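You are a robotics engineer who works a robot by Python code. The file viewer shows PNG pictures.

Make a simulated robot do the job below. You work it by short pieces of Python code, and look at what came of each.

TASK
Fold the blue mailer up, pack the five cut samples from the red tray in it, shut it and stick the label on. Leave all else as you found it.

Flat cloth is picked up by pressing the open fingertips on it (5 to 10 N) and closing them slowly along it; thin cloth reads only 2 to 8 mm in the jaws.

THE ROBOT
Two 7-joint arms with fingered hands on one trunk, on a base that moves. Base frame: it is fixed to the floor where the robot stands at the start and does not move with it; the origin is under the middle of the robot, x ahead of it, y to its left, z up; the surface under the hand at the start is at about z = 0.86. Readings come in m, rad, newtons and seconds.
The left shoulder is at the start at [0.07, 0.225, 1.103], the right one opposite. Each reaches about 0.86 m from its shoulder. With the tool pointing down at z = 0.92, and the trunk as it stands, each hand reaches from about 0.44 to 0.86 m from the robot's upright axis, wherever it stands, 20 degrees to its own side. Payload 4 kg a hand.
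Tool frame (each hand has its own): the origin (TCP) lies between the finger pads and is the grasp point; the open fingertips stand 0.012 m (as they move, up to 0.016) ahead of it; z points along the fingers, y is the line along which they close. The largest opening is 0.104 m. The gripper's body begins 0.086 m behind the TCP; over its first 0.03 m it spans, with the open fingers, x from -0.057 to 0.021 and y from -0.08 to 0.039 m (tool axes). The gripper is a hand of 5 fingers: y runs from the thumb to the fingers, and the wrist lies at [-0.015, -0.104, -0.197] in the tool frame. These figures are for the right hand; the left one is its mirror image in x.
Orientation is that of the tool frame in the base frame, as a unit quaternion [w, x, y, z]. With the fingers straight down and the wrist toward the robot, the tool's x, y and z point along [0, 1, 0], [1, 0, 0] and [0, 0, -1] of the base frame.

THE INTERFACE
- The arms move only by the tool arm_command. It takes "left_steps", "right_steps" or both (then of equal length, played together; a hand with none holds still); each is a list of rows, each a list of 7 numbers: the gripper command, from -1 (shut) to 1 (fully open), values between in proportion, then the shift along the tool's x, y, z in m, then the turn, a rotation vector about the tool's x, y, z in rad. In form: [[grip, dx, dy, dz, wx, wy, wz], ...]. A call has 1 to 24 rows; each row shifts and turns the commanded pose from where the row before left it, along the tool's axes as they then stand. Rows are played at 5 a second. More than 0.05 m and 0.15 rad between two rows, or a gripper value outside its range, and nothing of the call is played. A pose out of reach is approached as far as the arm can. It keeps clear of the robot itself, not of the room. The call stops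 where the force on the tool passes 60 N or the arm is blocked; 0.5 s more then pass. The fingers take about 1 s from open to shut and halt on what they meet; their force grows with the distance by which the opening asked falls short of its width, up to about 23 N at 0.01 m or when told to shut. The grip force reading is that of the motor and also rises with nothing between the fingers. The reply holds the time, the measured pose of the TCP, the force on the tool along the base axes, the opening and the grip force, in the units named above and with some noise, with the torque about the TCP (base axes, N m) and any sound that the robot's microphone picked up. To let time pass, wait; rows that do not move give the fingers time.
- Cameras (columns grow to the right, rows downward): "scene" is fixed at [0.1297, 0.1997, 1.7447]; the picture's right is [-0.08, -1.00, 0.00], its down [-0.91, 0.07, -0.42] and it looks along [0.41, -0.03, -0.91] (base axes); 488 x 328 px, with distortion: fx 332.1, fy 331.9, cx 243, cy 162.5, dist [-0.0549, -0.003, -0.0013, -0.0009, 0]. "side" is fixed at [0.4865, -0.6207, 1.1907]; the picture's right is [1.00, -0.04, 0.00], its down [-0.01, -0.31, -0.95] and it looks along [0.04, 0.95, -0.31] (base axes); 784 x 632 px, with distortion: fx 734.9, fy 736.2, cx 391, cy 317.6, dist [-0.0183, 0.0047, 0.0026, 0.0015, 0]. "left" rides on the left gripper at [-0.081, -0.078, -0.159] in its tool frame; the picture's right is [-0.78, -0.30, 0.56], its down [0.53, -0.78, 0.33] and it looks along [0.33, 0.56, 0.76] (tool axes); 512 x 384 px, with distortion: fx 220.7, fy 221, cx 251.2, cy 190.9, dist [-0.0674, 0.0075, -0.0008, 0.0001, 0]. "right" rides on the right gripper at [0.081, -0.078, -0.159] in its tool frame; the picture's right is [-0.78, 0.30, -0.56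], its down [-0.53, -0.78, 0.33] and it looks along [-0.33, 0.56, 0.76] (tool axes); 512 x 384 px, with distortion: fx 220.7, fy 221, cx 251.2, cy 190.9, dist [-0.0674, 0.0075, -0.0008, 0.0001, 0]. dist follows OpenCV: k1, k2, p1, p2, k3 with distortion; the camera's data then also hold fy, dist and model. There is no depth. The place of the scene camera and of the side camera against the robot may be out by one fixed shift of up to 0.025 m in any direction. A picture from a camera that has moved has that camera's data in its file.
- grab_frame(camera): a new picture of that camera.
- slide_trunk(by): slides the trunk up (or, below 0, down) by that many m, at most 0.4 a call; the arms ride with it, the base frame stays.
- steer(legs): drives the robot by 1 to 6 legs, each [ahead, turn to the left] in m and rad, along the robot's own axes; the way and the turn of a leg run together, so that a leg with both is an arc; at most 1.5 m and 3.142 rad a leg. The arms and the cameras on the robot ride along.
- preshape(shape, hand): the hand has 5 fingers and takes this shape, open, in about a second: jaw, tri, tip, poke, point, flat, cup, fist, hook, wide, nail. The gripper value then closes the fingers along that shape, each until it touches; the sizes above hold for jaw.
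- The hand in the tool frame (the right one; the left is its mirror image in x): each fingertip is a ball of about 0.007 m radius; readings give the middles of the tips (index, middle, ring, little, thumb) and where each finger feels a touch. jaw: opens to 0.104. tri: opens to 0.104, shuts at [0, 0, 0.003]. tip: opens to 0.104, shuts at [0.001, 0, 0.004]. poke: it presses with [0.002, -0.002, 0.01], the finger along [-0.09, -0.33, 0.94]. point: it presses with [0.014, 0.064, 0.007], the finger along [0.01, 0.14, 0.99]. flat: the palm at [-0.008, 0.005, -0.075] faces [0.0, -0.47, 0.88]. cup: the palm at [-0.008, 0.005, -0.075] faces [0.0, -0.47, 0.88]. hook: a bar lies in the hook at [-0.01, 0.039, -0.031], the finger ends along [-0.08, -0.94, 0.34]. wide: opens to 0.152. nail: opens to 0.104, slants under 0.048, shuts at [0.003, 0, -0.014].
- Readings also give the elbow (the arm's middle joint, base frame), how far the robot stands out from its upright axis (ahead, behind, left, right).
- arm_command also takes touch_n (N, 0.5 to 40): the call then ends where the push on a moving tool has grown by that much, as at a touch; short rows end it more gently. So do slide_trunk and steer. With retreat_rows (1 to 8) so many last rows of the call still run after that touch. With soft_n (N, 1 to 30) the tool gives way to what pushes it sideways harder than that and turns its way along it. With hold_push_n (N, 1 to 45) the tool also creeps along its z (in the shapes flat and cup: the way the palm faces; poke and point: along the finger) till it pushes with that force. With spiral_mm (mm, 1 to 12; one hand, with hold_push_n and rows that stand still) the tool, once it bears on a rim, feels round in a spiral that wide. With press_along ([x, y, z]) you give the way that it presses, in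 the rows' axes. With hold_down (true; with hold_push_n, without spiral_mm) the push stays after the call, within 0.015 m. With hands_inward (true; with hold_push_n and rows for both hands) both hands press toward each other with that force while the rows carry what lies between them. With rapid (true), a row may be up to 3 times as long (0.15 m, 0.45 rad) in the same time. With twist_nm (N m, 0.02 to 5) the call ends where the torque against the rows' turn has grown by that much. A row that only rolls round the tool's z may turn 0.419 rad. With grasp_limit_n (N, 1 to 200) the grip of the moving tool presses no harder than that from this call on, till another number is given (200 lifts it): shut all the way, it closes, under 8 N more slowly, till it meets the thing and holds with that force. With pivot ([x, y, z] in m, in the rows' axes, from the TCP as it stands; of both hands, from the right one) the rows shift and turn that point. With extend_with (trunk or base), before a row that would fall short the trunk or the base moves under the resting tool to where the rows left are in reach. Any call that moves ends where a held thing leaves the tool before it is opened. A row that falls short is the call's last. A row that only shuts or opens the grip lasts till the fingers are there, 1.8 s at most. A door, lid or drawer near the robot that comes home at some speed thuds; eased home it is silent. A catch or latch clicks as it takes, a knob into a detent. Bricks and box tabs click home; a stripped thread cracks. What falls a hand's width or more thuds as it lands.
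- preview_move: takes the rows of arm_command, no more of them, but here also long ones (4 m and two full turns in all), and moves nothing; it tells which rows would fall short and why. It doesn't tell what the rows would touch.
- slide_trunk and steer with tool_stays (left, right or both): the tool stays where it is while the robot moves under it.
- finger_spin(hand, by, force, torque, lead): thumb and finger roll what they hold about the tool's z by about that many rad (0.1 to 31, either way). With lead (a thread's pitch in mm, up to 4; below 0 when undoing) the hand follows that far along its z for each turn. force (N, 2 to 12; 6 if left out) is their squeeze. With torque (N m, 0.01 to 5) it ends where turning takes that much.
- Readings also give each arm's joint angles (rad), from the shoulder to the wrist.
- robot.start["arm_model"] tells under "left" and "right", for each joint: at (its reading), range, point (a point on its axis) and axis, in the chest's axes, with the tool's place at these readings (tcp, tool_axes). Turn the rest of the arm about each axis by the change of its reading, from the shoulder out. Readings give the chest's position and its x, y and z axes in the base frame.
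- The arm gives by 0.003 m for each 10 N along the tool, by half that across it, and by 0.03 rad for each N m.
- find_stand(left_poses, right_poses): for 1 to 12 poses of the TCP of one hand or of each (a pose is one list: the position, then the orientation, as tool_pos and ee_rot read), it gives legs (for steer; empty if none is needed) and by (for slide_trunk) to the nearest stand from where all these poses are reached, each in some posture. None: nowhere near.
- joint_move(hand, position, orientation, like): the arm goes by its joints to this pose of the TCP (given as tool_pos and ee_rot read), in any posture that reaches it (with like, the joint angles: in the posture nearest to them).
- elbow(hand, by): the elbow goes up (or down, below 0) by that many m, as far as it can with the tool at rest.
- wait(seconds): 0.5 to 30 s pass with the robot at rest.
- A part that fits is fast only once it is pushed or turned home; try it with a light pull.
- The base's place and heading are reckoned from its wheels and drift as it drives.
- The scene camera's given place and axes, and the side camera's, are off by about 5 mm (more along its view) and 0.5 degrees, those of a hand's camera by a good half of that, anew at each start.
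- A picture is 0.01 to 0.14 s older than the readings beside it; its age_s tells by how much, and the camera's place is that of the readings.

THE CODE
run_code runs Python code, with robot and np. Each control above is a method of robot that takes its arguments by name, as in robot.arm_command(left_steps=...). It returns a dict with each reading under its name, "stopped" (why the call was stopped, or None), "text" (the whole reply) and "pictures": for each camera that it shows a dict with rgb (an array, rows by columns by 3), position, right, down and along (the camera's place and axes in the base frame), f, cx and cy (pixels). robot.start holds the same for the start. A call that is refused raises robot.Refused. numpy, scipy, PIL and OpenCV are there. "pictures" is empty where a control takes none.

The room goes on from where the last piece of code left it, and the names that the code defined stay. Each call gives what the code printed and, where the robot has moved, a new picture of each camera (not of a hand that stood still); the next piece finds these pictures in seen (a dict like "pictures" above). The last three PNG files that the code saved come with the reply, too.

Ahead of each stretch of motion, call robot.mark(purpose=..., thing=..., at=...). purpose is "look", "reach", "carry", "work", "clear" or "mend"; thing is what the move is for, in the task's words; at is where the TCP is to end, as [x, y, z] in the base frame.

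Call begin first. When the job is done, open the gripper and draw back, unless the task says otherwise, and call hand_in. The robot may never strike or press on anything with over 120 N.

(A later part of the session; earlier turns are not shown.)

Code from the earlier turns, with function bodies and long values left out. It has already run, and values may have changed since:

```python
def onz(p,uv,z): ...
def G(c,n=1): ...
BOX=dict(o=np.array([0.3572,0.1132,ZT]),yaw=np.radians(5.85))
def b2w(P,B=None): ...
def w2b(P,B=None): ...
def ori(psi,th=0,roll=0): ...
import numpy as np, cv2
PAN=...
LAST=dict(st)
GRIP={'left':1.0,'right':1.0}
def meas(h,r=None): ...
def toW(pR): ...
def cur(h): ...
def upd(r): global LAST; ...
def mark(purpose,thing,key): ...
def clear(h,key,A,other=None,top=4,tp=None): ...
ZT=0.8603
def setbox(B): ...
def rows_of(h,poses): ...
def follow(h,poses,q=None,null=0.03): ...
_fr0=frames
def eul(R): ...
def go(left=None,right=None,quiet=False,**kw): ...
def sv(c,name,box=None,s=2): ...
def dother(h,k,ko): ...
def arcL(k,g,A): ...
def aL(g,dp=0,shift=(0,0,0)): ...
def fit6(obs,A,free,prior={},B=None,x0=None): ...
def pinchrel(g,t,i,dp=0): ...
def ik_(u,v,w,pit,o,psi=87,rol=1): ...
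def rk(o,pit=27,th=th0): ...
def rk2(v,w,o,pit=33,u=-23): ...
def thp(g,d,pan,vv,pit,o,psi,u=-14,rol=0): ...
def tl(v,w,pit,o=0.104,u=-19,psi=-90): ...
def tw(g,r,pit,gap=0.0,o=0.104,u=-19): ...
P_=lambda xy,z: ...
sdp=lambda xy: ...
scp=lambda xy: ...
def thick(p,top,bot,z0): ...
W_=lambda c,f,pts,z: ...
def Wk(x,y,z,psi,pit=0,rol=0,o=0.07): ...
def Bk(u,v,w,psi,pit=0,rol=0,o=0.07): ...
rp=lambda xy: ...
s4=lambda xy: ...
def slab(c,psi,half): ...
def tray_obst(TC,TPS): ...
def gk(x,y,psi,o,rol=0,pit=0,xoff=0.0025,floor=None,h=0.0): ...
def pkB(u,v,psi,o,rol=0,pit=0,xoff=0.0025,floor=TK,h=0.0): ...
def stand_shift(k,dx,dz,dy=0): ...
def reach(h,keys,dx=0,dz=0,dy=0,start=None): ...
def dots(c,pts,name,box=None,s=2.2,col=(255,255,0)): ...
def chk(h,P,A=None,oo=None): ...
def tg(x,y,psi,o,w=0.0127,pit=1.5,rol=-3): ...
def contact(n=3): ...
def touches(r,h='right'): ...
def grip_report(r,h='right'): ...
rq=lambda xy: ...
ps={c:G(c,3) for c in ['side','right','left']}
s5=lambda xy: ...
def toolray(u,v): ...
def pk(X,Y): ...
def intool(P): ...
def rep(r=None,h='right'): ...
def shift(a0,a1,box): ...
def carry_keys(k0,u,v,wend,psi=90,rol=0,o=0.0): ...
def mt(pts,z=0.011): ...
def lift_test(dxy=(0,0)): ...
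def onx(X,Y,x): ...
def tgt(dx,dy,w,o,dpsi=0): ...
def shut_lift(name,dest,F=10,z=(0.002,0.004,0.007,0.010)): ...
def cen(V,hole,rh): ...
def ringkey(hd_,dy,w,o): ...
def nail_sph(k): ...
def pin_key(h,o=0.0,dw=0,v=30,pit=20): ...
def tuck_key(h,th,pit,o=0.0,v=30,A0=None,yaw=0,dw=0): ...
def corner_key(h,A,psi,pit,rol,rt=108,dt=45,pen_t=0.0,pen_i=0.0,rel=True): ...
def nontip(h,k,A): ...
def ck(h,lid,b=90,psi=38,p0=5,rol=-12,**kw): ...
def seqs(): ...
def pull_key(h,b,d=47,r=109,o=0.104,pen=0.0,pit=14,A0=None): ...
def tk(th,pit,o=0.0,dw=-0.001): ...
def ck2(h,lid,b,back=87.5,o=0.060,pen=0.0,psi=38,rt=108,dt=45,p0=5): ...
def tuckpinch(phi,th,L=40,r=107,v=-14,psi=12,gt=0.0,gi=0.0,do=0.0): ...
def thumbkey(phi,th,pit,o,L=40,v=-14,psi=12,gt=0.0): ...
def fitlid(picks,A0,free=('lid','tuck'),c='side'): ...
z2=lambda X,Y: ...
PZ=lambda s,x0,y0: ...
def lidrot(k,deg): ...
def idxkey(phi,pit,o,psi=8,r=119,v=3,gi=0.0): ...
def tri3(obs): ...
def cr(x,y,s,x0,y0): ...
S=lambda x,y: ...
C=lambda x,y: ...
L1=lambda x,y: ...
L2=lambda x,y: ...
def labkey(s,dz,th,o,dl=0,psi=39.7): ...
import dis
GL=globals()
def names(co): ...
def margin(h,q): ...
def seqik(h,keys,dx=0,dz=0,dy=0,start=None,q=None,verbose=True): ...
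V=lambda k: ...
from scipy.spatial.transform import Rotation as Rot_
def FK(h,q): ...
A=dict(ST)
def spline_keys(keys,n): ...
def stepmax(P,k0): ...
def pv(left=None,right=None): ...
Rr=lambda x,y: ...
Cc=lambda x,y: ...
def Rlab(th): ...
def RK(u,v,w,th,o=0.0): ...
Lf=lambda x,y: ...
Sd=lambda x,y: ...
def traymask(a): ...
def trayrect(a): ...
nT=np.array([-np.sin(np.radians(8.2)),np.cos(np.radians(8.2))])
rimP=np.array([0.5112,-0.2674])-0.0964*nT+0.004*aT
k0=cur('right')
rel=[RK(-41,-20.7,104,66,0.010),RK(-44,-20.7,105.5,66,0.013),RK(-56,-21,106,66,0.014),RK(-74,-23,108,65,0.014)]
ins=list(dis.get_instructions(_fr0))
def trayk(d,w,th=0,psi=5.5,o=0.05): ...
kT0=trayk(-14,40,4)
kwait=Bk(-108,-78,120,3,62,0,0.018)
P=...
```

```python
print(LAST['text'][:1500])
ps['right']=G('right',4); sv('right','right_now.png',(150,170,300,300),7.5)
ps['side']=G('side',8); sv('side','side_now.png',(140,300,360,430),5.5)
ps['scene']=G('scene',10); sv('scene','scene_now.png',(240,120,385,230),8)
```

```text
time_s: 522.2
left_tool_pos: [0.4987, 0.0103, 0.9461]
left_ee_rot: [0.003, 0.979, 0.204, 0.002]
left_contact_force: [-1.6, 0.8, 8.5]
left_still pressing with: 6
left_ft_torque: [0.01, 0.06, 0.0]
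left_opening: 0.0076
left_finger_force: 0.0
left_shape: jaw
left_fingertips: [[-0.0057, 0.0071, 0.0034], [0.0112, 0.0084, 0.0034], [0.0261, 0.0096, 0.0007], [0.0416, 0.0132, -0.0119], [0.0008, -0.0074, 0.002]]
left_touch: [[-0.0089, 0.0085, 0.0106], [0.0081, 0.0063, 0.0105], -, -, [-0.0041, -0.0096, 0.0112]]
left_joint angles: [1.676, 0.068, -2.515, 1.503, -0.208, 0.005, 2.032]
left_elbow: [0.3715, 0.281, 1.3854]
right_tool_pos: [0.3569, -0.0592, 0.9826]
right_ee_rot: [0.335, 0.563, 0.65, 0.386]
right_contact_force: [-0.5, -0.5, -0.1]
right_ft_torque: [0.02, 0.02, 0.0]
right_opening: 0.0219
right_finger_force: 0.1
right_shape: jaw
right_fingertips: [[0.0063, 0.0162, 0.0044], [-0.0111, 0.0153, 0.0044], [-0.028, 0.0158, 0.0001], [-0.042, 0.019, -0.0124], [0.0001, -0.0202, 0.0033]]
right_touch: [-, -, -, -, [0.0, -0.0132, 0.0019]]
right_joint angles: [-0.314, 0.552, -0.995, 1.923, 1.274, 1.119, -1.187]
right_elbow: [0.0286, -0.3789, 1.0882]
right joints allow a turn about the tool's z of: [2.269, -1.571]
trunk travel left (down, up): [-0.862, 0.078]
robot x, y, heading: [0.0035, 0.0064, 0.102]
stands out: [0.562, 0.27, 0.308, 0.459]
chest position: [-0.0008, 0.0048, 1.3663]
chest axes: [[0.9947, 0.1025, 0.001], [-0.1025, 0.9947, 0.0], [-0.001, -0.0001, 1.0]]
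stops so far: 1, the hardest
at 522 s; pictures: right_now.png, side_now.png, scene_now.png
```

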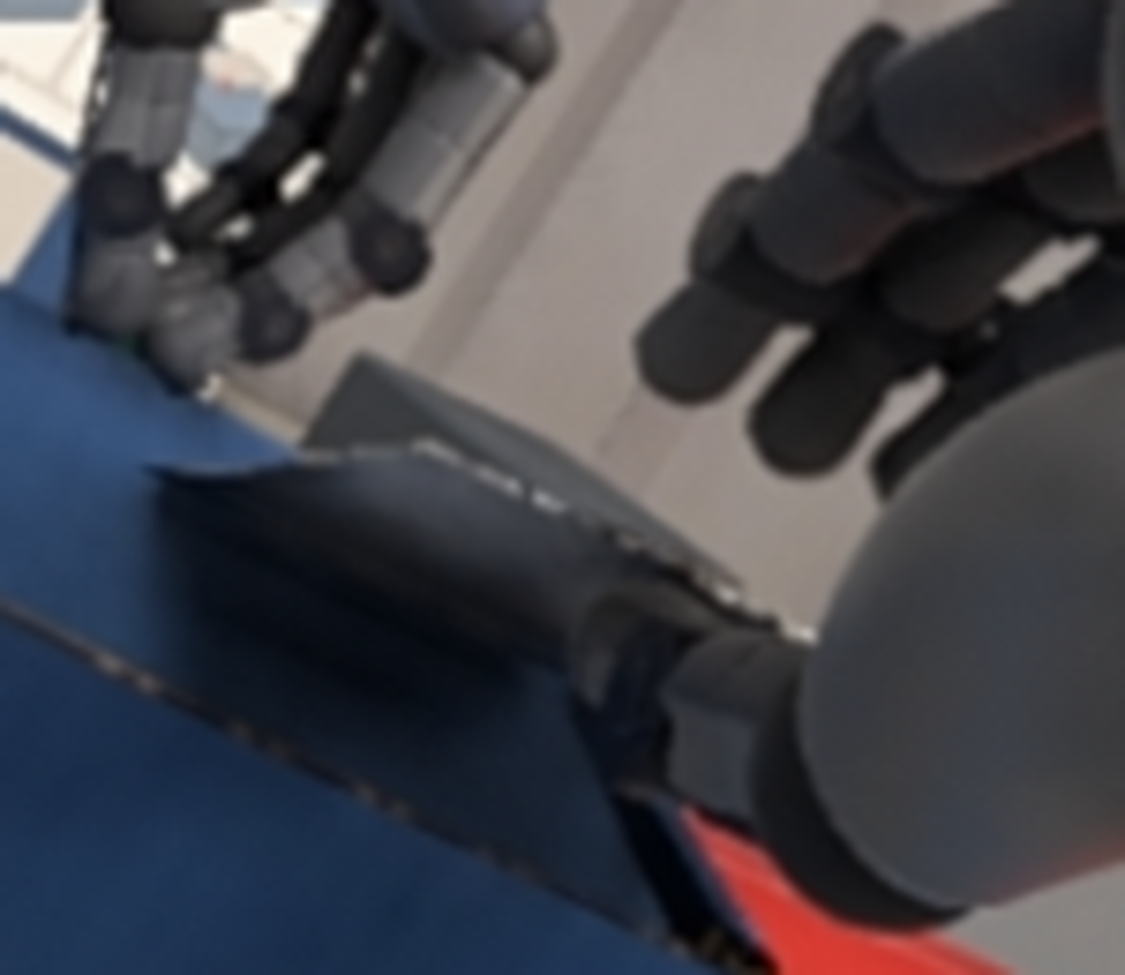

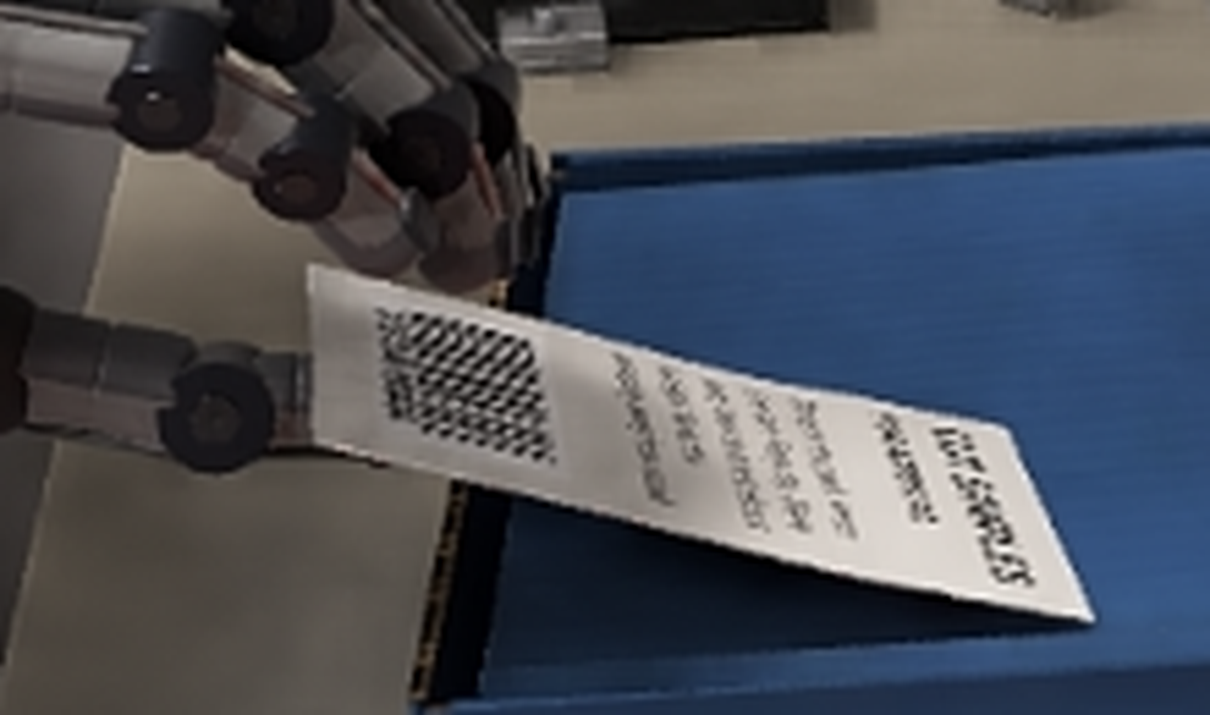

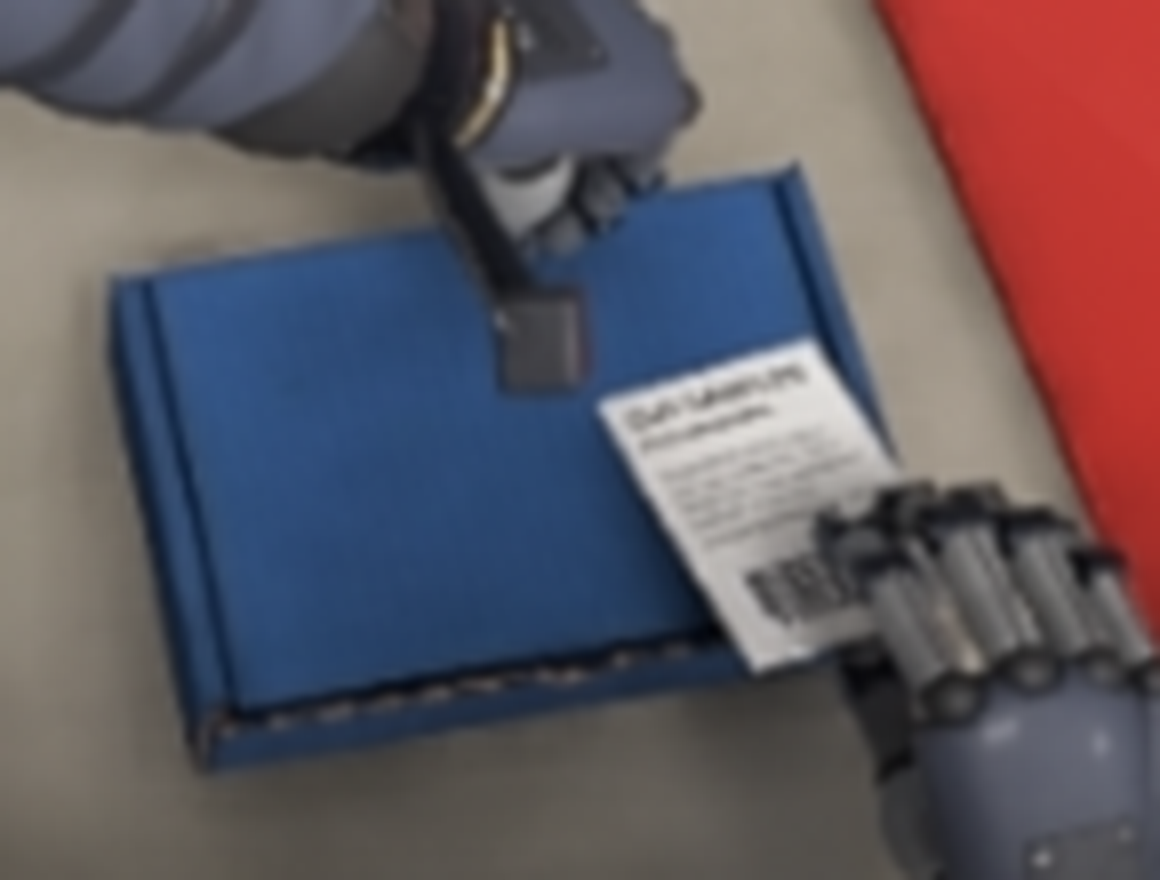

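```python
Sd=lambda x,y:(ps['side'],cr(x,y,5.5,140,300)); Sd2=lambda x,y:(ps['side'],cr(x,y,5,240,260)); Cc=lambda x,y:(ps['scene'],cr(x,y,8,240,120)); Rr_=lambda x,y:(ps['right'],cr(x,y,7.5,150,170))
Q={}
for n,o in dict(FL=[Lf(648,560),Cc(597,402),Sd(1008,425),Rr_(150,468)],FR=[Lf(540,235),Cc(810,337),Sd(1094,622)],NL=[Cc(757,674),Sd(306,264),Rr_(420,442)],lidBR=[Lf(308,312),Cc(772,176),Sd2(885,752)],lidFL=[Cc(240,706),Sd(562,196)]).items():
    X,e=tri3(o); Q[n]=w2b(X); print(n,(w2b(X)*1000).round(1),e)
Q['lidBL']=w2b(onz(ps['scene'],cr(153,280,8,240,120),ZT+0.0757).ravel()); print('lidBL',(Q['lidBL']*1000).round(1))
kk=meas('right'); print(kk[0]*1000 if isinstance(kk,tuple) else kk)
pT=w2b(np.array(LAST['right_tool_pos'])); q_=LAST['right_ee_rot']; RTw=Rot_.from_quat([q_[1],q_[2],q_[3],q_[0]]).as_matrix(); RTb=Rot_.from_euler('z',-BOX['yaw']).as_matrix()@RTw
tc=pT+RTb@np.array(LAST['right_touch'][4]); print('touch',tc*1000)
ex=(Q['FL']-Q['NL']); print('len',np.linalg.norm(ex)); ex/=np.linalg.norm(ex); ey=Q['FL']-Q['FR']; ey/=np.linalg.norm(ey)
print('touch on label: from near edge %.1f, from left edge %.1f, off-plane %.1f'%(1000*(tc-Q['NL'])@ex,-1000*(tc-Q['NL'])@ey,1000*(tc-Q['NL'])@np.cross(ex,ey)),'heading',np.degrees(np.arctan2(ex[1],ex[0])),np.degrees(np.arctan2(ey[1],ey[0]))-90,'slope',np.degrees(np.arcsin(ex[2])))
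```

```text
FL [-21.2 -30.3  74.8] [np.float64(1.2), np.float64(0.3), np.float64(0.4), np.float64(1.0)]
FR [ -11.5 -105.8   74.8] [np.float64(0.8), np.float64(0.9), np.float64(0.3)]
NL [-128.6  -42.7  112.7] [np.float64(1.3), np.float64(0.7), np.float64(0.9)]
lidBR [  49.7 -110.6   74.8] [np.float64(1.2), np.float64(0.8), np.float64(1.1)]
lidFL [-100.1  105.5   70.7] [np.float64(0.1), np.float64(0.1)]
lidBL [ 47.6 104.6  75.7]
[356.9 -59.2 982.6]
touch [-114.1174  -78.7839  109.797 ]
len 0.11461719158653856
touch on label: from near edge 10.7, from left edge 37.6, off-plane 0.4 heading 6.6008506697195735 7.298179014922155 slope -19.349417882825076
at 522 s; pictures: none, as the robot has not moved
```

```python
import copy
Bold=copy.deepcopy(BOX); wR=toW(cur('right')[:2])[0]; wL=toW(cur('left')[:2])[0]
Qw={n:b2w(v) for n,v in Q.items()}
Bn=dict(o=b2w(np.array([-0.0222,-0.0013,0.0])),yaw=BOX['yaw']+np.radians(0.6))
setbox(Bn); print(BOX, toW(cur('right')[:2])[0]-wR, toW(cur('left')[:2])[0]-wL)
print({n:(w2b(v)*1000).round(1) for n,v in Qw.items()})
print(cur('right')[0]*1000,eul(cur('right')[1]),cur('left')[0]*1000,eul(cur('left')[1]))
k0=cur('right'); kl0=cur('left')
def mv(k,d,o=None,dth=0,dpsi=0):
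    e=eul(k[1]); return (k[0]+np.array(d)/1000,ori(np.radians(e[0]+dpsi) if False else e[0]+dpsi,e[1]+dth,e[2]),k[2] if o is None else o)
print(np.abs(mv(k0,(0,0,0))[1]-k0[1]).max())
```

```text
{'o': array([0.4367, 0.0257, 0.8603]), 'yaw': np.float64(0.10234147306211247)} [ 0. -0.  0.] [ 0. -0.  0.]
{'FL': array([  0.7, -29. ,  74.8]), 'FR': array([   9.6, -104.6,   74.8]), 'NL': array([-106.9,  -40.3,  112.7]), 'lidBR': array([  70.8, -110. ,   74.8]), 'lidFL': array([-76.8, 107.6,  70.7]), 'lidBL': array([ 70.9, 105.2,  75.7])}
[-86.5985 -75.7973 120.    ] [ 2.4 62.   0. ] [ 57.9853 -20.8084  82.444 ] [-72.6  -0.    0. ]
1.1102230246251565e-16
at 522 s; pictures: none, as the robot has not moved
```

```python
def RK2(u,v,w,th,o=0.0,dpsi=0,drol=0):
    R=Rot_.from_euler('z',dpsi,degrees=True).as_matrix()@Rot_.from_euler('x',drol,degrees=True).as_matrix()@Rlab(th)
    return (np.array([u,v,w])/1000,R,o)
kh2=RK2(-26.5,-19,160,72,dpsi=-1.5)
g1=mv(k0,(-1,0,0),0.006); g2=mv(k0,(-1.5,0,0),0.0)
PR=[g1,g2,g2,g2]+spline_keys([g2,Bk(-79,-73,139,2,66,0,0.0),Bk(-60,-54,162,0,71,0,0.0),kh2],9)
kflat=Bk(28,135,108,-88,8,0,0.09)
PL=spline_keys([kl0,mv(kl0,(0,4,16)),Bk(45,55,118,-80,4,0,0.04),kflat],11); PL+=[PL[-1]]*2
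for kr,kl in zip(PR,PL): print((kr[0]*1000).round(0),clear('right',kr,A,top=1),'|',(kl[0]*1000).round(0),clear('left',kl,A,top=1),dother('right',kr,kl))
t=pv(left=PL,right=PR); print(t,stepmax(PL,kl0),stepmax(PR,k0))
if t.startswith('every'):
    mark('mend','label',kh2)
    r=go(left=PL,right=PR)
    rep(r,'right')
```

```text
[-88. -76. 120.] front/thumb3 28 | [ 58. -18.  94.] lid/middle3 4 (np.float64(0.1198671466877188), 'index3-index1')
[-88. -76. 120.] front/thumb3 30 | [ 57. -12. 105.] lid/middle3 15 (np.float64(0.12303234852322889), 'index3-index2')
[-88. -76. 120.] front/thumb3 30 | [ 56.  -0. 113.] lid/middle3 23 (np.float64(0.12433643540294331), 'index3-index2')
[-88. -76. 120.] front/thumb3 30 | [ 52.  17. 118.] lid/middle3 28 (np.float64(0.1263533518292535), 'index3-index2')
[-85. -75. 127.] front/thumb3 38 | [ 48.  38. 119.] lid/middle3 30 (np.float64(0.12596921541888823), 'index3-index1')
[-80. -74. 136.] front/thumb3 46 | [ 44.  60. 118.] lid/thumb3 29 (np.float64(0.12663094739088532), 'index3-index1')
[-75. -70. 146.] front/thumb2 54 | [ 40.  80. 116.] topL/thumb3 24 (np.float64(0.12652814464128873), 'index3-index1')
[-67. -62. 156.] front/thumb2 62 | [ 36.  97. 114.] topL/thumb3 28 (np.float64(0.12474809865010862), 'index3-index1')
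[-59. -53. 163.] front/thumb2 67 | [ 33. 112. 112.] lid/middle3 28 (np.float64(0.1216133617466074), 'index3-index1')
[-50. -43. 165.] front/thumb2 70 | [ 30. 125. 110.] lid/middle3 28 (np.float64(0.11785336076721721), 'index3-index1')
[-41. -34. 164.] front/thumb2 69 | [ 28. 135. 108.] lid/middle3 28 (np.float64(0.11412496871209456), 'index3-index1')
[-33. -26. 162.] front/thumb1 67 | [ 28. 135. 108.] lid/middle3 28 (np.float64(0.10344870398047043), 'index3-index2')
[-26. -19. 160.] front/thumb1 65 | [ 28. 135. 108.] lid/middle3 28 (np.float64(0.09477203290188069), 'index3-index2')
every row is in reach (np.float64(0.022186706044216544), 0.04628683453904131) (np.float64(0.01439413417636708), 0.039255586002920555)
t 525.5 stopped: None
left tcp [ 29. 134. 108.] err [ 1. -1.  0.] rot err 0.006 F [0.1 0.3 0.1] open 0.0924 ff 0.1 
    thumb [ 27.4 186.2  97.7] index [ 25.9  81.9 110.9] q [ 1.57  0.7  -2.3   1.66 -0.42  0.39  1.54] elbow [0.28 0.46 1.35]
right tcp [-26.1 -19.  161.6] err [0.4 0.  1.6] rot err 0.012 F [ 0.5 -0.3 -0.2] open 0.0 ff 8.0 
    thumb [-26.1 -18.1 154.9] index [-20.1 -12.5 164.8] q [-0.15  0.29 -1.    1.75  1.18  1.18 -1.21] elbow [ 0.06 -0.29  1.05]
   | right_touch: [[0.0071, -0.0002, 0.0037], [-0.0097, -0.0018, 0.003], -, -, [0.0003, -0.0011, 0.0033]]
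   | left joints allow a turn about the tool's z of: [4.712, -3.316]
   | right joints allow a turn about the tool's z of: [1.396, -1.047]
   | stops so far: 1, the hardest at 60 N
TCP [-26.1 -19.  161.6] open 0.0 ff 8.0 F [0.5, -0.2, -0.2] mean None None
  i tip [6.9 4.5 4.5] w164.8 touch [ 7.1 -0.2  3.7] w160.6 ang 61 r4.8
  m tip [-10.    3.9   3.4] w163.7 touch [-9.7 -1.8  3. ] w158.5 ang 67 r5.7
  t tip [ 0.5 -6.4  2.1] w154.9 touch [ 0.3 -1.1  3.3] w159.5 ang -58 r5.4
at 526 s; pictures: scene, right, left, side
```

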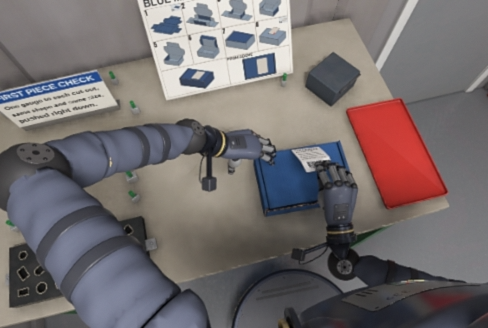

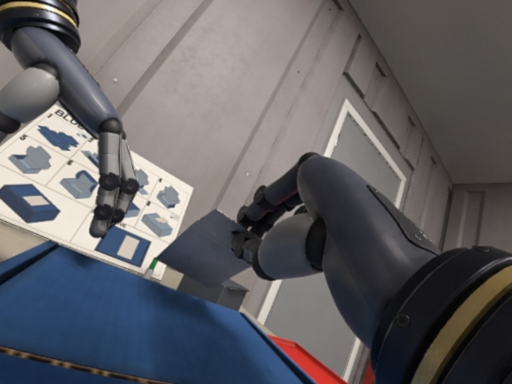

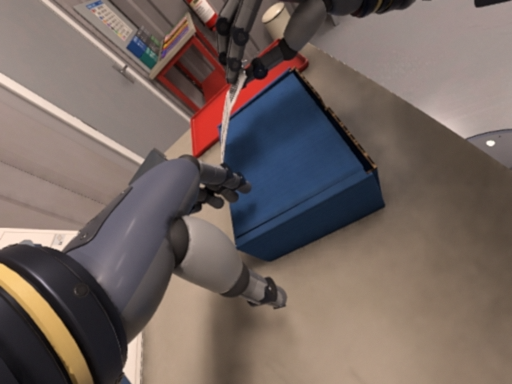

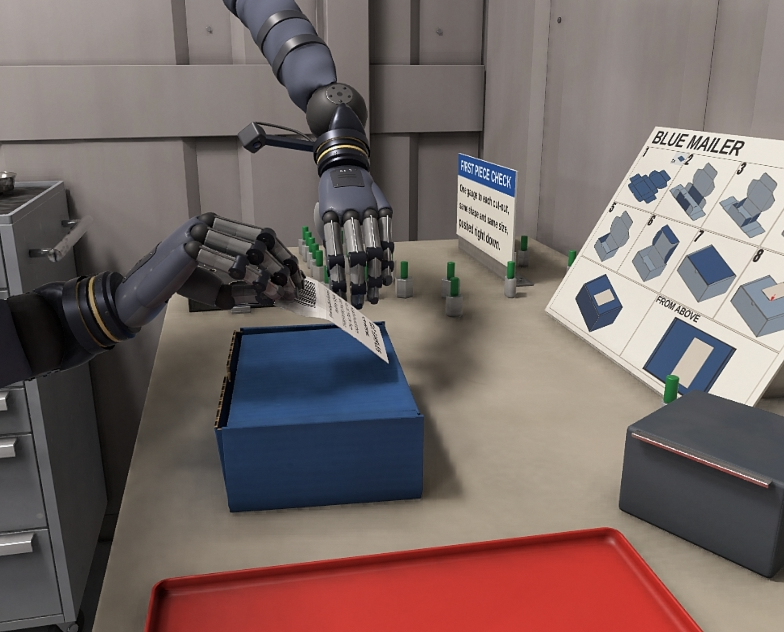

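```python
ps['left']=G('left',4); sv('left','left_now.png',(190,50,400,270),5)
ps['side']=G('side',8); sv('side','side_now.png',(210,255,440,435),5.2)
ps['scene']=G('scene',10); sv('scene','scene_now.png',(240,120,385,230),8)
ps['right']=G('right',3)
```

```text
at 526 s; pictures: left_now.png, side_now.png, scene_now.png
```

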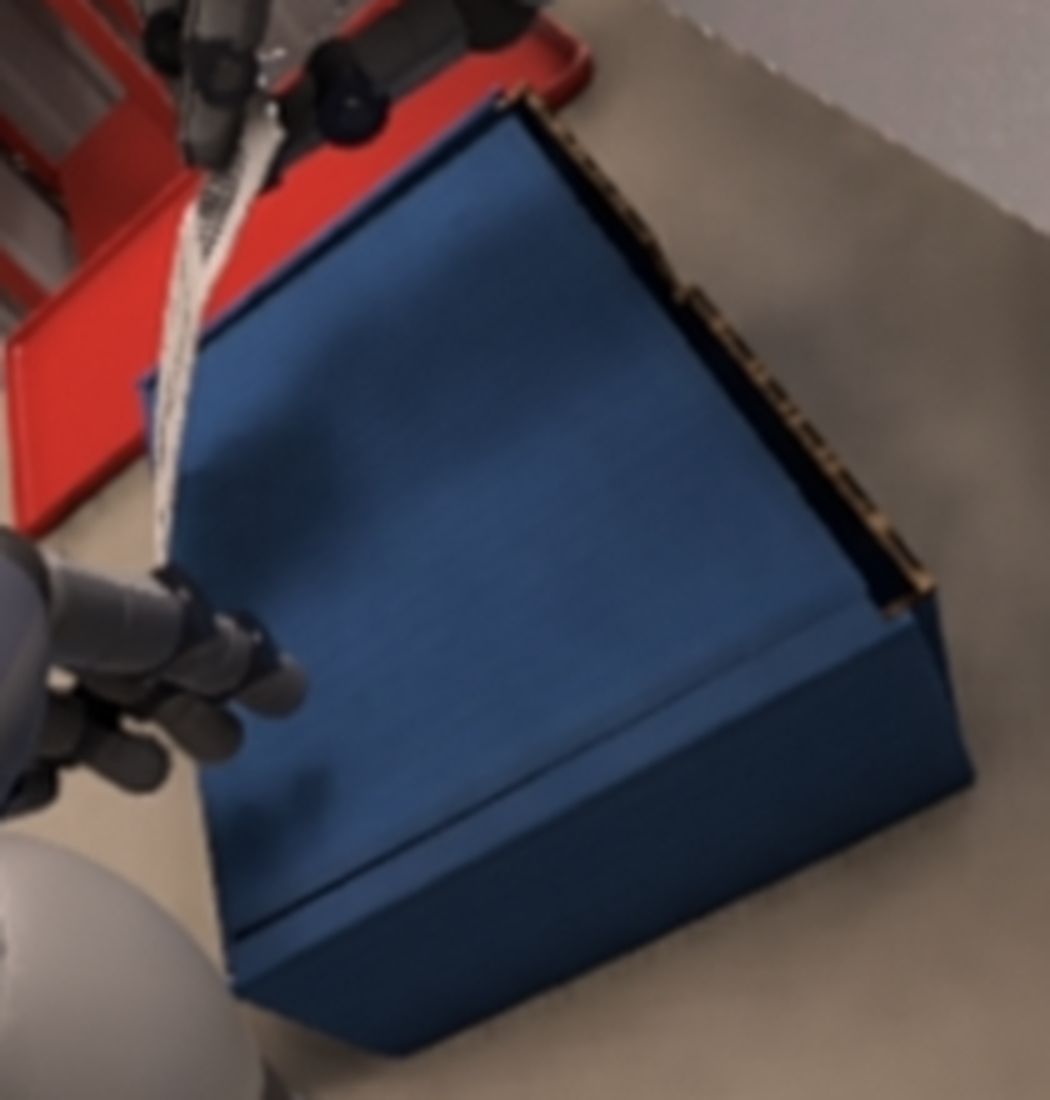

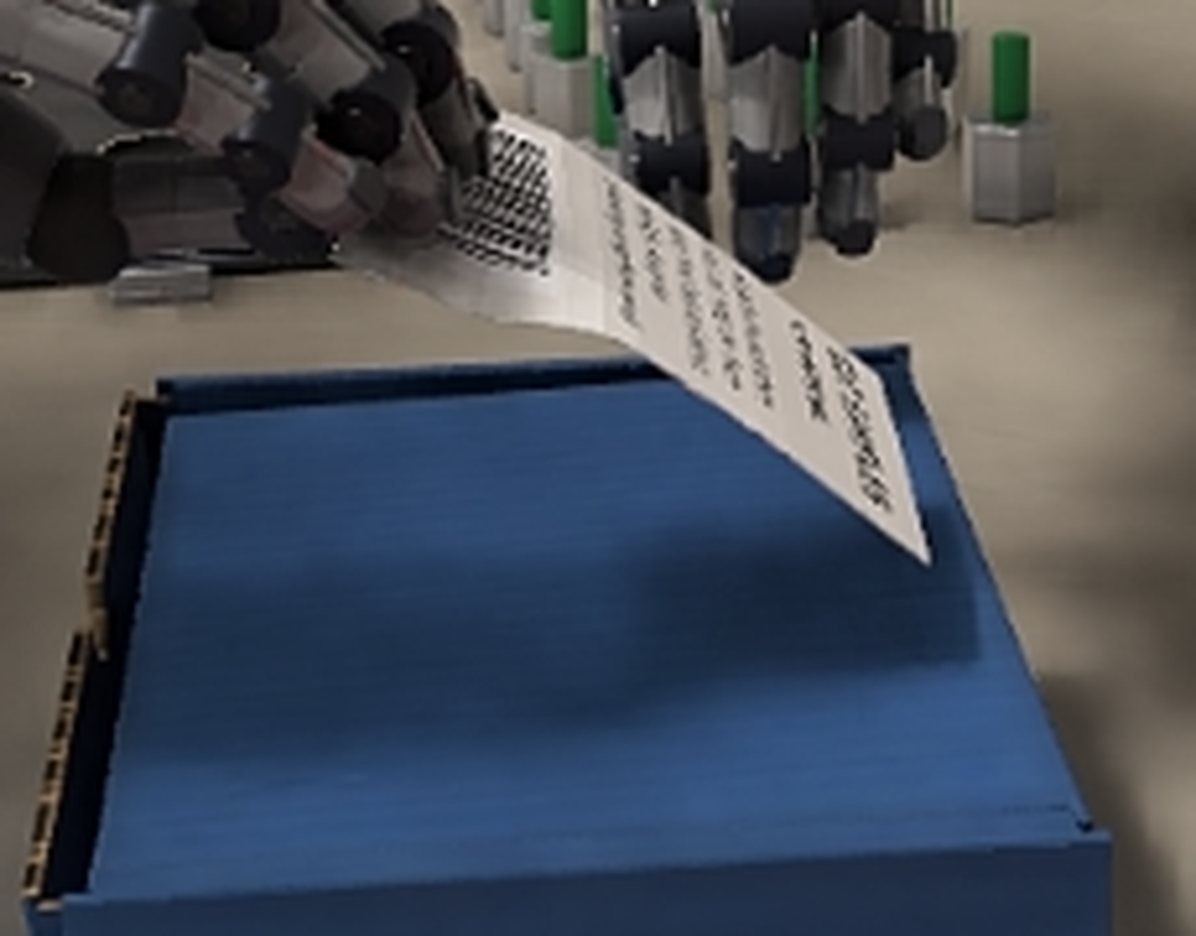

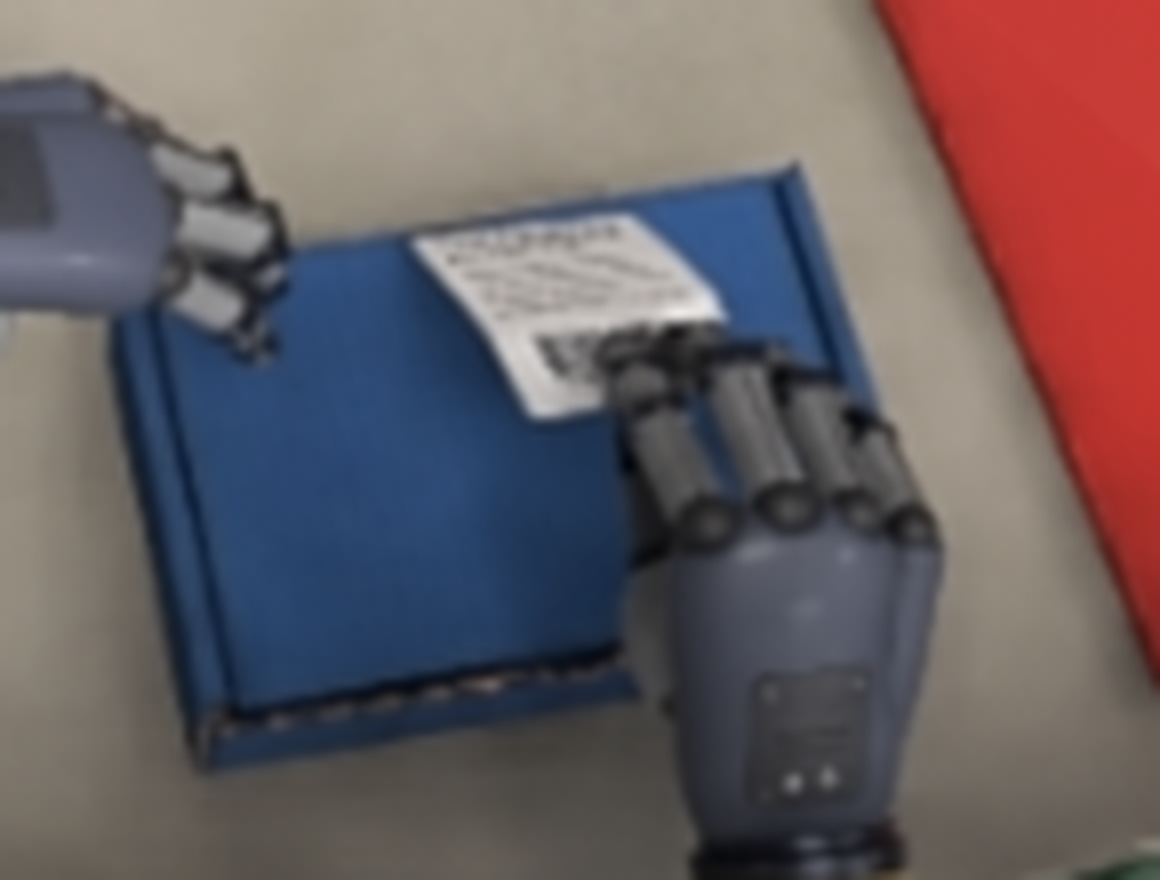

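```python
Lf=lambda x,y:(ps['left'],cr(x,y,5,190,50)); Sd=lambda x,y:(ps['side'],cr(x,y,5.2,210,255)); Cc=lambda x,y:(ps['scene'],cr(x,y,8,240,120))
Q={}
for n,o in dict(FL=[Cc(410,238),Sd(876,372)],FR=[Cc(632,214),Sd(930,568)],NL=[Cc(535,420),Lf(283,130)],lidBL=[Lf(228,937),Sd(893,363)],lidBR=[Cc(772,176),Sd(1066,810),Lf(143,400)],lidFL=[Cc(240,706),Sd(166,420),Lf(862,588)],lidFR=[Lf(513,115),Sd(90,893)]).items():
    X,e=tri3(o); Q[n]=w2b(X); print(n,(w2b(X)*1000).round(1),e)
mark('reach','label',kflat)
r=robot.preshape(shape='flat',hand='left'); upd(r); GRIP['left']=1.0
print(r['text'][:700]); print(cur('left')[0],w2b(np.array(r['left_tool_pos'])))
ps['side']=G('side',3); sv('side','side_now.png',(180,120,480,440),3.2)
ps['scene']=G('scene',5); sv('scene','scene_now.png',(170,100,385,240),5.5)
ps['right']=G('right',2); sv('right','right_now.png',(0,0,330,330),3.2)
```

```text
FL [ 57.9  23.6 102.3] [np.float64(0.1), np.float64(0.1)]
FR [ 56.9 -53.1  93.7] [np.float64(0.0), np.float64(0.0)]
NL [-35.1  17.7 165.9] [np.float64(0.1), np.float64(0.1)]
lidBL [ 71.7 107.4  75.1] [np.float64(0.3), np.float64(0.3)]
lidBR [  71.2 -109.4   74.4] [np.float64(1.5), np.float64(1.2), np.float64(2.0)]
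lidFL [-76.8 107.3  70.8] [np.float64(0.3), np.float64(0.4), np.float64(0.4)]
lidFR [ -78.8 -106.8   70.4] [np.float64(0.4), np.float64(0.4)]
time_s: 526.4
left_tool_pos: [0.4521, 0.1617, 0.9683]
left_ee_rot: [0.069, 0.995, 0.071, 0.006]
left_contact_force: [0.8, 0.3, 0.8]
left_ft_torque: [0.04, -0.02, -0.01]
left_opening: 0.096
left_finger_force: 0.1
left_shape: flat
left_fingertips: [[-0.0102, 0.0959, -0.0241], [0.0113, 0.1003, -0.0146], [0.032, 0.0954, -0.0204], [0.0537, 0.0729, -0.0315], [-0.0461, 0.0526, -0.0448]]
left_joint angles: [1.574, 0.693, -2.299, 1.663, -0.421, 0.391, 1.545]
left_elbow: [0.2887, 0.462, 1.3545]
right_tool_pos: [0.4136, 0.0041, 1.0198]
right_ee_rot: [0.388, 0.569, 0.579, 0.437]
right_contact_force: [0.5, -0.4, -0.3]
right_ft_torque: [-0.01, -0.04, 0.0]
right_opening: 0.0
right_finger_force: 8.2
right_s
[0.028 0.135 0.108] [0.0292 0.1337 0.108 ]
at 526 s; pictures: scene, left, side, side_now.png, scene_now.png, right_now.png
```

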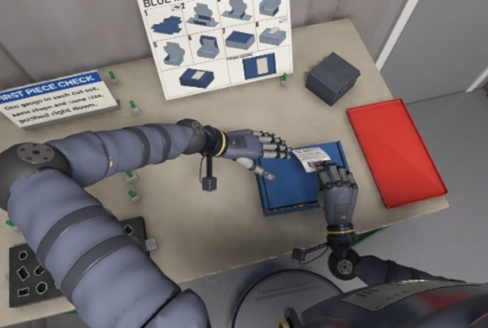

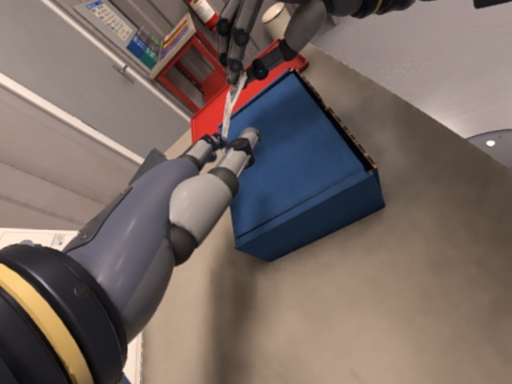

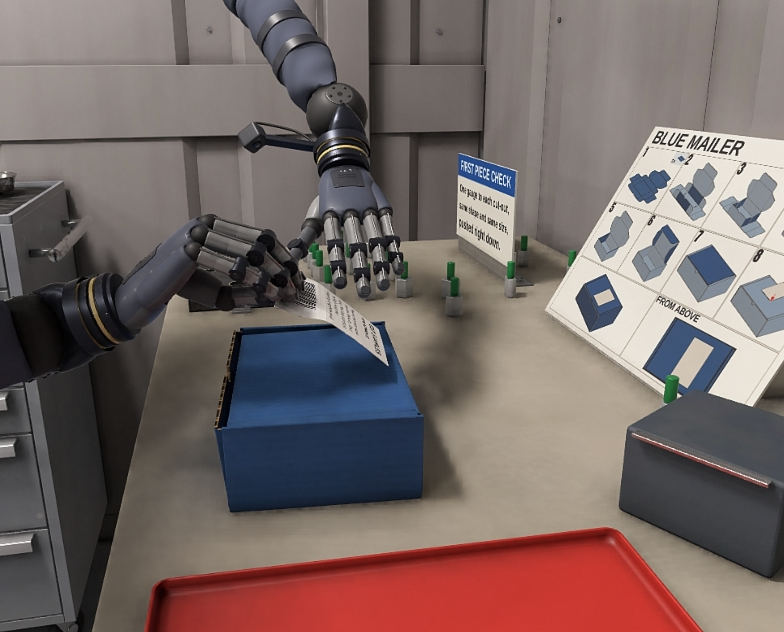

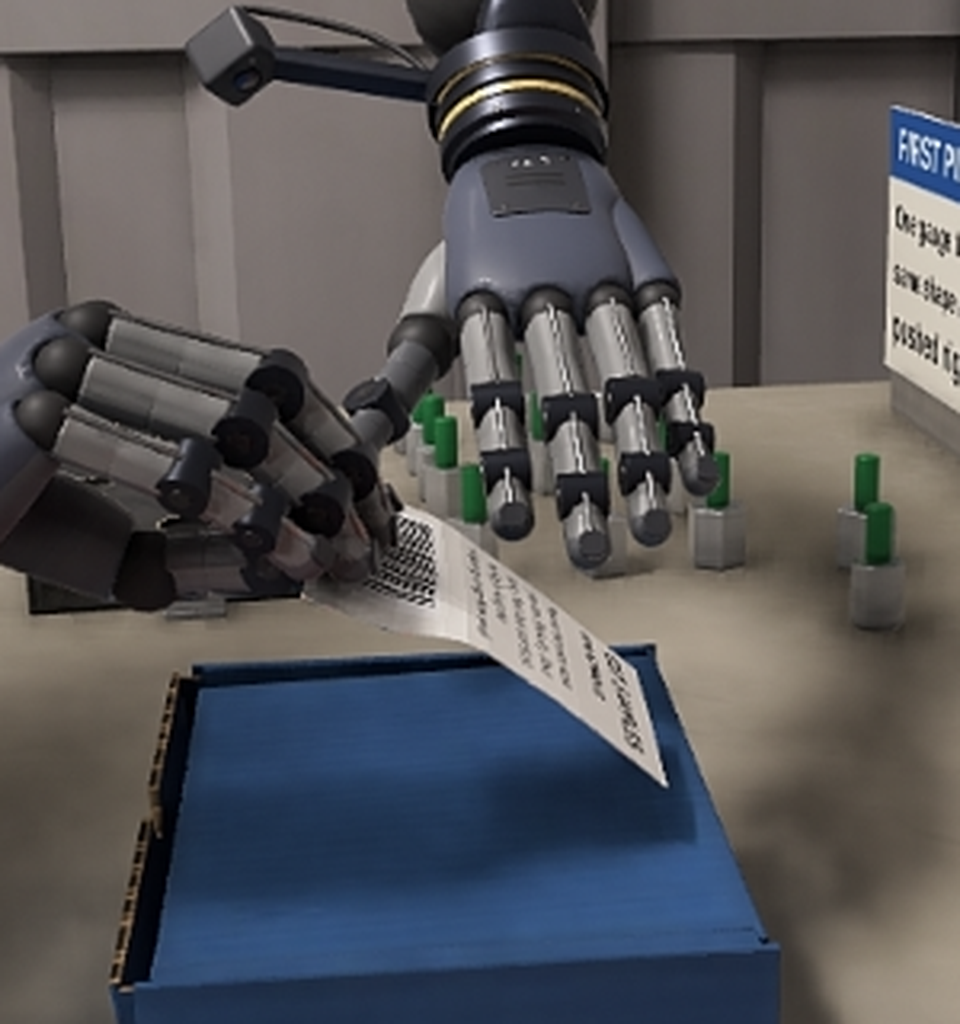

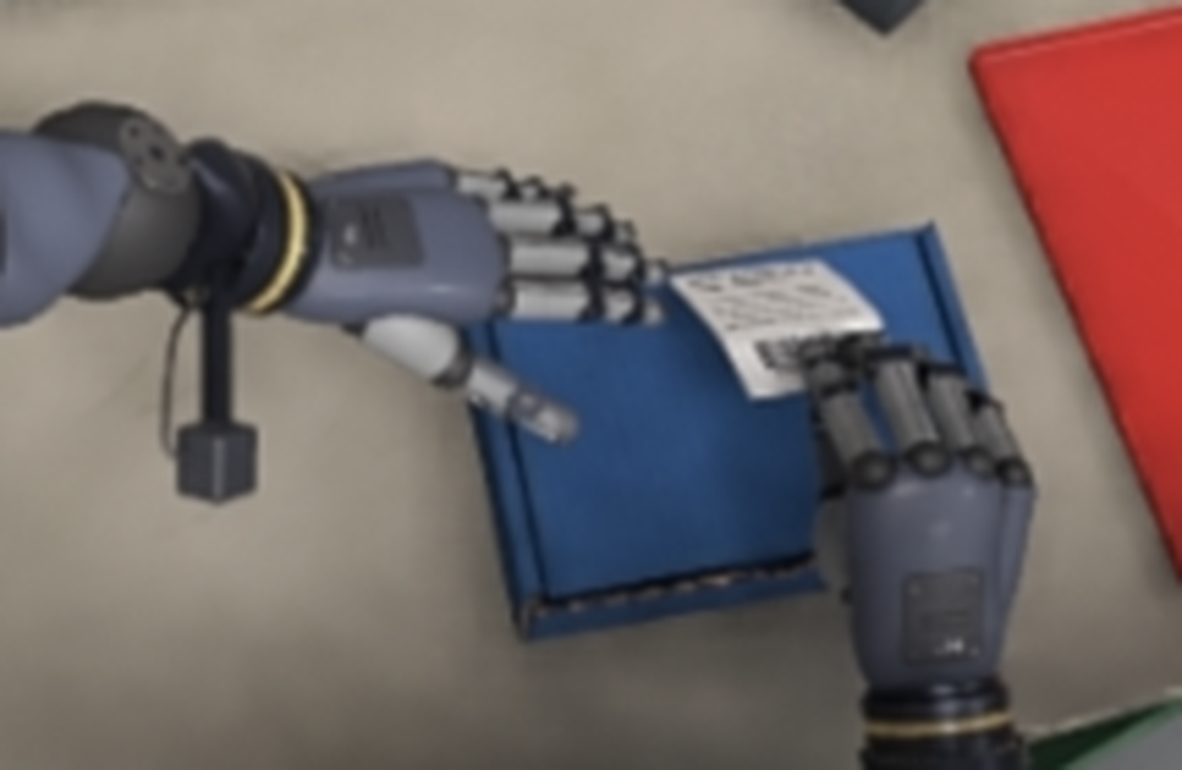

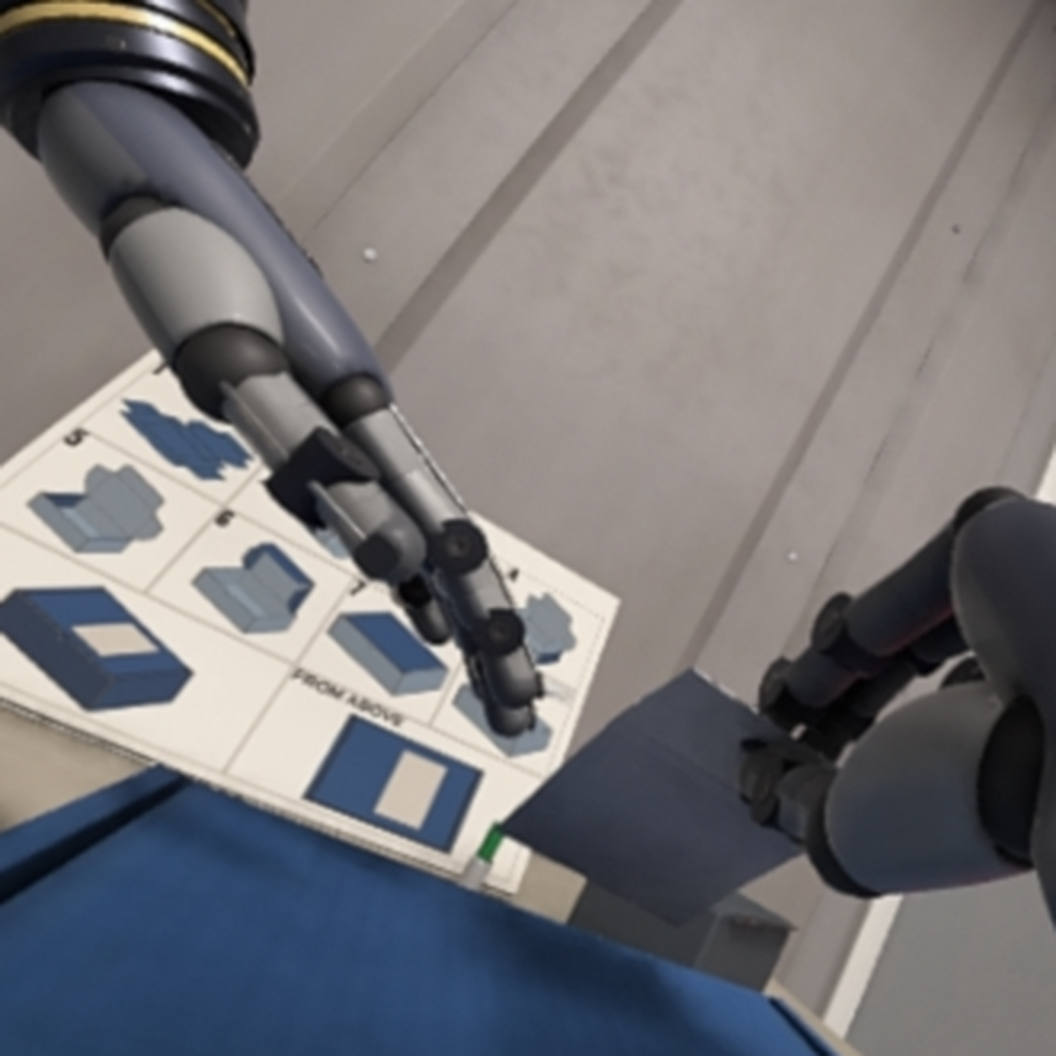

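```python
TPF=np.array(LAST['left_fingertips'])
def FKey(u,v,w,psi=-92,pit=12,rol=0,i=1):
    R=ori(psi,pit,rol); return (np.array([u,v,w])/1000-R@TPF[i],R,0.104)
for rol in (-8,0,8):
    k=FKey(44,-22,82,-92,12,rol); print(rol,((k[0]+TPF@k[1].T)*1000).round(0).tolist())
RK3=lambda u,v,w,th,o=0.0: RK2(u,v,w,th,o,dpsi=-1.1,drol=-6.4)
PR=[RK3(-27.5,-18.7,151,72),RK3(-28.5,-18.5,144,72),RK3(-29,-18.5,138.5,72),RK3(-32.3,-18.5,133,71.5),RK3(-36.3,-18.5,126,70.5),RK3(-39.8,-18.5,119,69),RK3(-42.3,-18.5,112,67.5),RK3(-43.8,-18.5,106.5,66.5),RK3(-44.5,-18.5,102.5,66)]
print(eul(PR[-1][1]),clear('right',PR[-1],A,top=2))
```

```text
-8 [[24.0, -15.0, 93.0], [44.0, -22.0, 82.0], [65.0, -17.0, 84.0], [89.0, 7.0, 87.0], [-8.0, 33.0, 109.0]]
0 [[23.0, -15.0, 90.0], [44.0, -22.0, 82.0], [65.0, -17.0, 87.0], [87.0, 7.0, 93.0], [-12.0, 33.0, 102.0]]
8 [[22.0, -15.0, 87.0], [44.0, -22.0, 82.0], [64.0, -17.0, 89.0], [86.0, 7.0, 99.0], [-14.0, 33.0, 93.0]]
[-2.5 66.1 -3.2] front/thumb2 11 lid/thumb2 12
at 526 s; pictures: none, as the robot has not moved
```

```python
kl0=(cur('left')[0],cur('left')[1],0.104)
kpin=FKey(44,-22,95,-92,12,3)
PL=spline_keys([kl0,FKey(44,10,128,-90,10,1.5),kpin],9)
print(pv(left=PL,right=PR), rows_of('left',PL)[0], stepmax(PL,kl0))
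print([((k[0]+TPF[0]@k[1].T)*1000).round(0).tolist() for k in PL])
mark('carry','label',PR[-1])
r=go(left=PL,right=PR)
print(r['left_fingertips'])
ps['left']=G('left',4); sv('left','left_now.png',(150,60,390,290),4.5)
ps['side']=G('side',6); sv('side','side_now.png',(210,260,450,440),5)
ps['scene']=G('scene',8); sv('scene','scene_now.png',(240,120,385,230),8)
```

```text
every row is in reach [1.0, 0.0010576426071923137, 0.0060802465050764365, 0.002984164903444748, -0.007658135473686043, 0.004434045449769294, 0.008356560804029991] (np.float64(0.010554269522518272), 0.017195926240726016)
[[21.0, 37.0, 144.0], [22.0, 30.0, 142.0], [22.0, 22.0, 139.0], [22.0, 13.0, 134.0], [23.0, 6.0, 128.0], [23.0, -1.0, 121.0], [23.0, -7.0, 114.0], [22.0, -11.0, 108.0], [22.0, -15.0, 102.0]]
t 528.7 stopped: None
left tcp [38.6 72.9 59.6] err [ 0.7 -0.4  0.3] rot err 0.003 F [ 0.6 -0.7  0.4] open 0.0001 ff 0.0 
    thumb [ -7.   28.8 115.3] index [ 21.2 -14.9 102.4] q [ 1.34  0.56 -2.13  1.48 -0.4   0.4   1.4 ] elbow [0.31 0.43 1.29]
right tcp [-45.1 -19.5 101.2] err [-0.6 -1.  -1.3] rot err 0.012 F [-0.5 -0.6 -0.2] open 0.0 ff 7.7 
    thumb [-46.9 -18.3  93.8] index [-38.8 -12.8 103. ] q [-0.19  0.29 -1.01  1.65  1.19  1.17 -1.24] elbow [ 0.05 -0.29  1.05]
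   | right_touch: [[0.007, -0.0001, 0.0029], [-0.0094, -0.0023, 0.0032], -, -, [0.0005, -0.0023, 0.0031]]
   | left joints allow a turn about the tool's z of: [4.538, -3.491]
   | right joints allow a turn about the tool's z of: [1.396, -1.047]
   | stops so far: 1, the hardest at 60 N
[[-0.0123, 0.0955, -0.0241], [0.0116, 0.1057, -0.0186], [0.0328, 0.0984, -0.0246], [0.0544, 0.0731, -0.0326], [-0.0413, 0.0567, -0.0471]]
at 529 s; pictures: scene, right, left, side, left_now.png, side_now.png, scene_now.png
```

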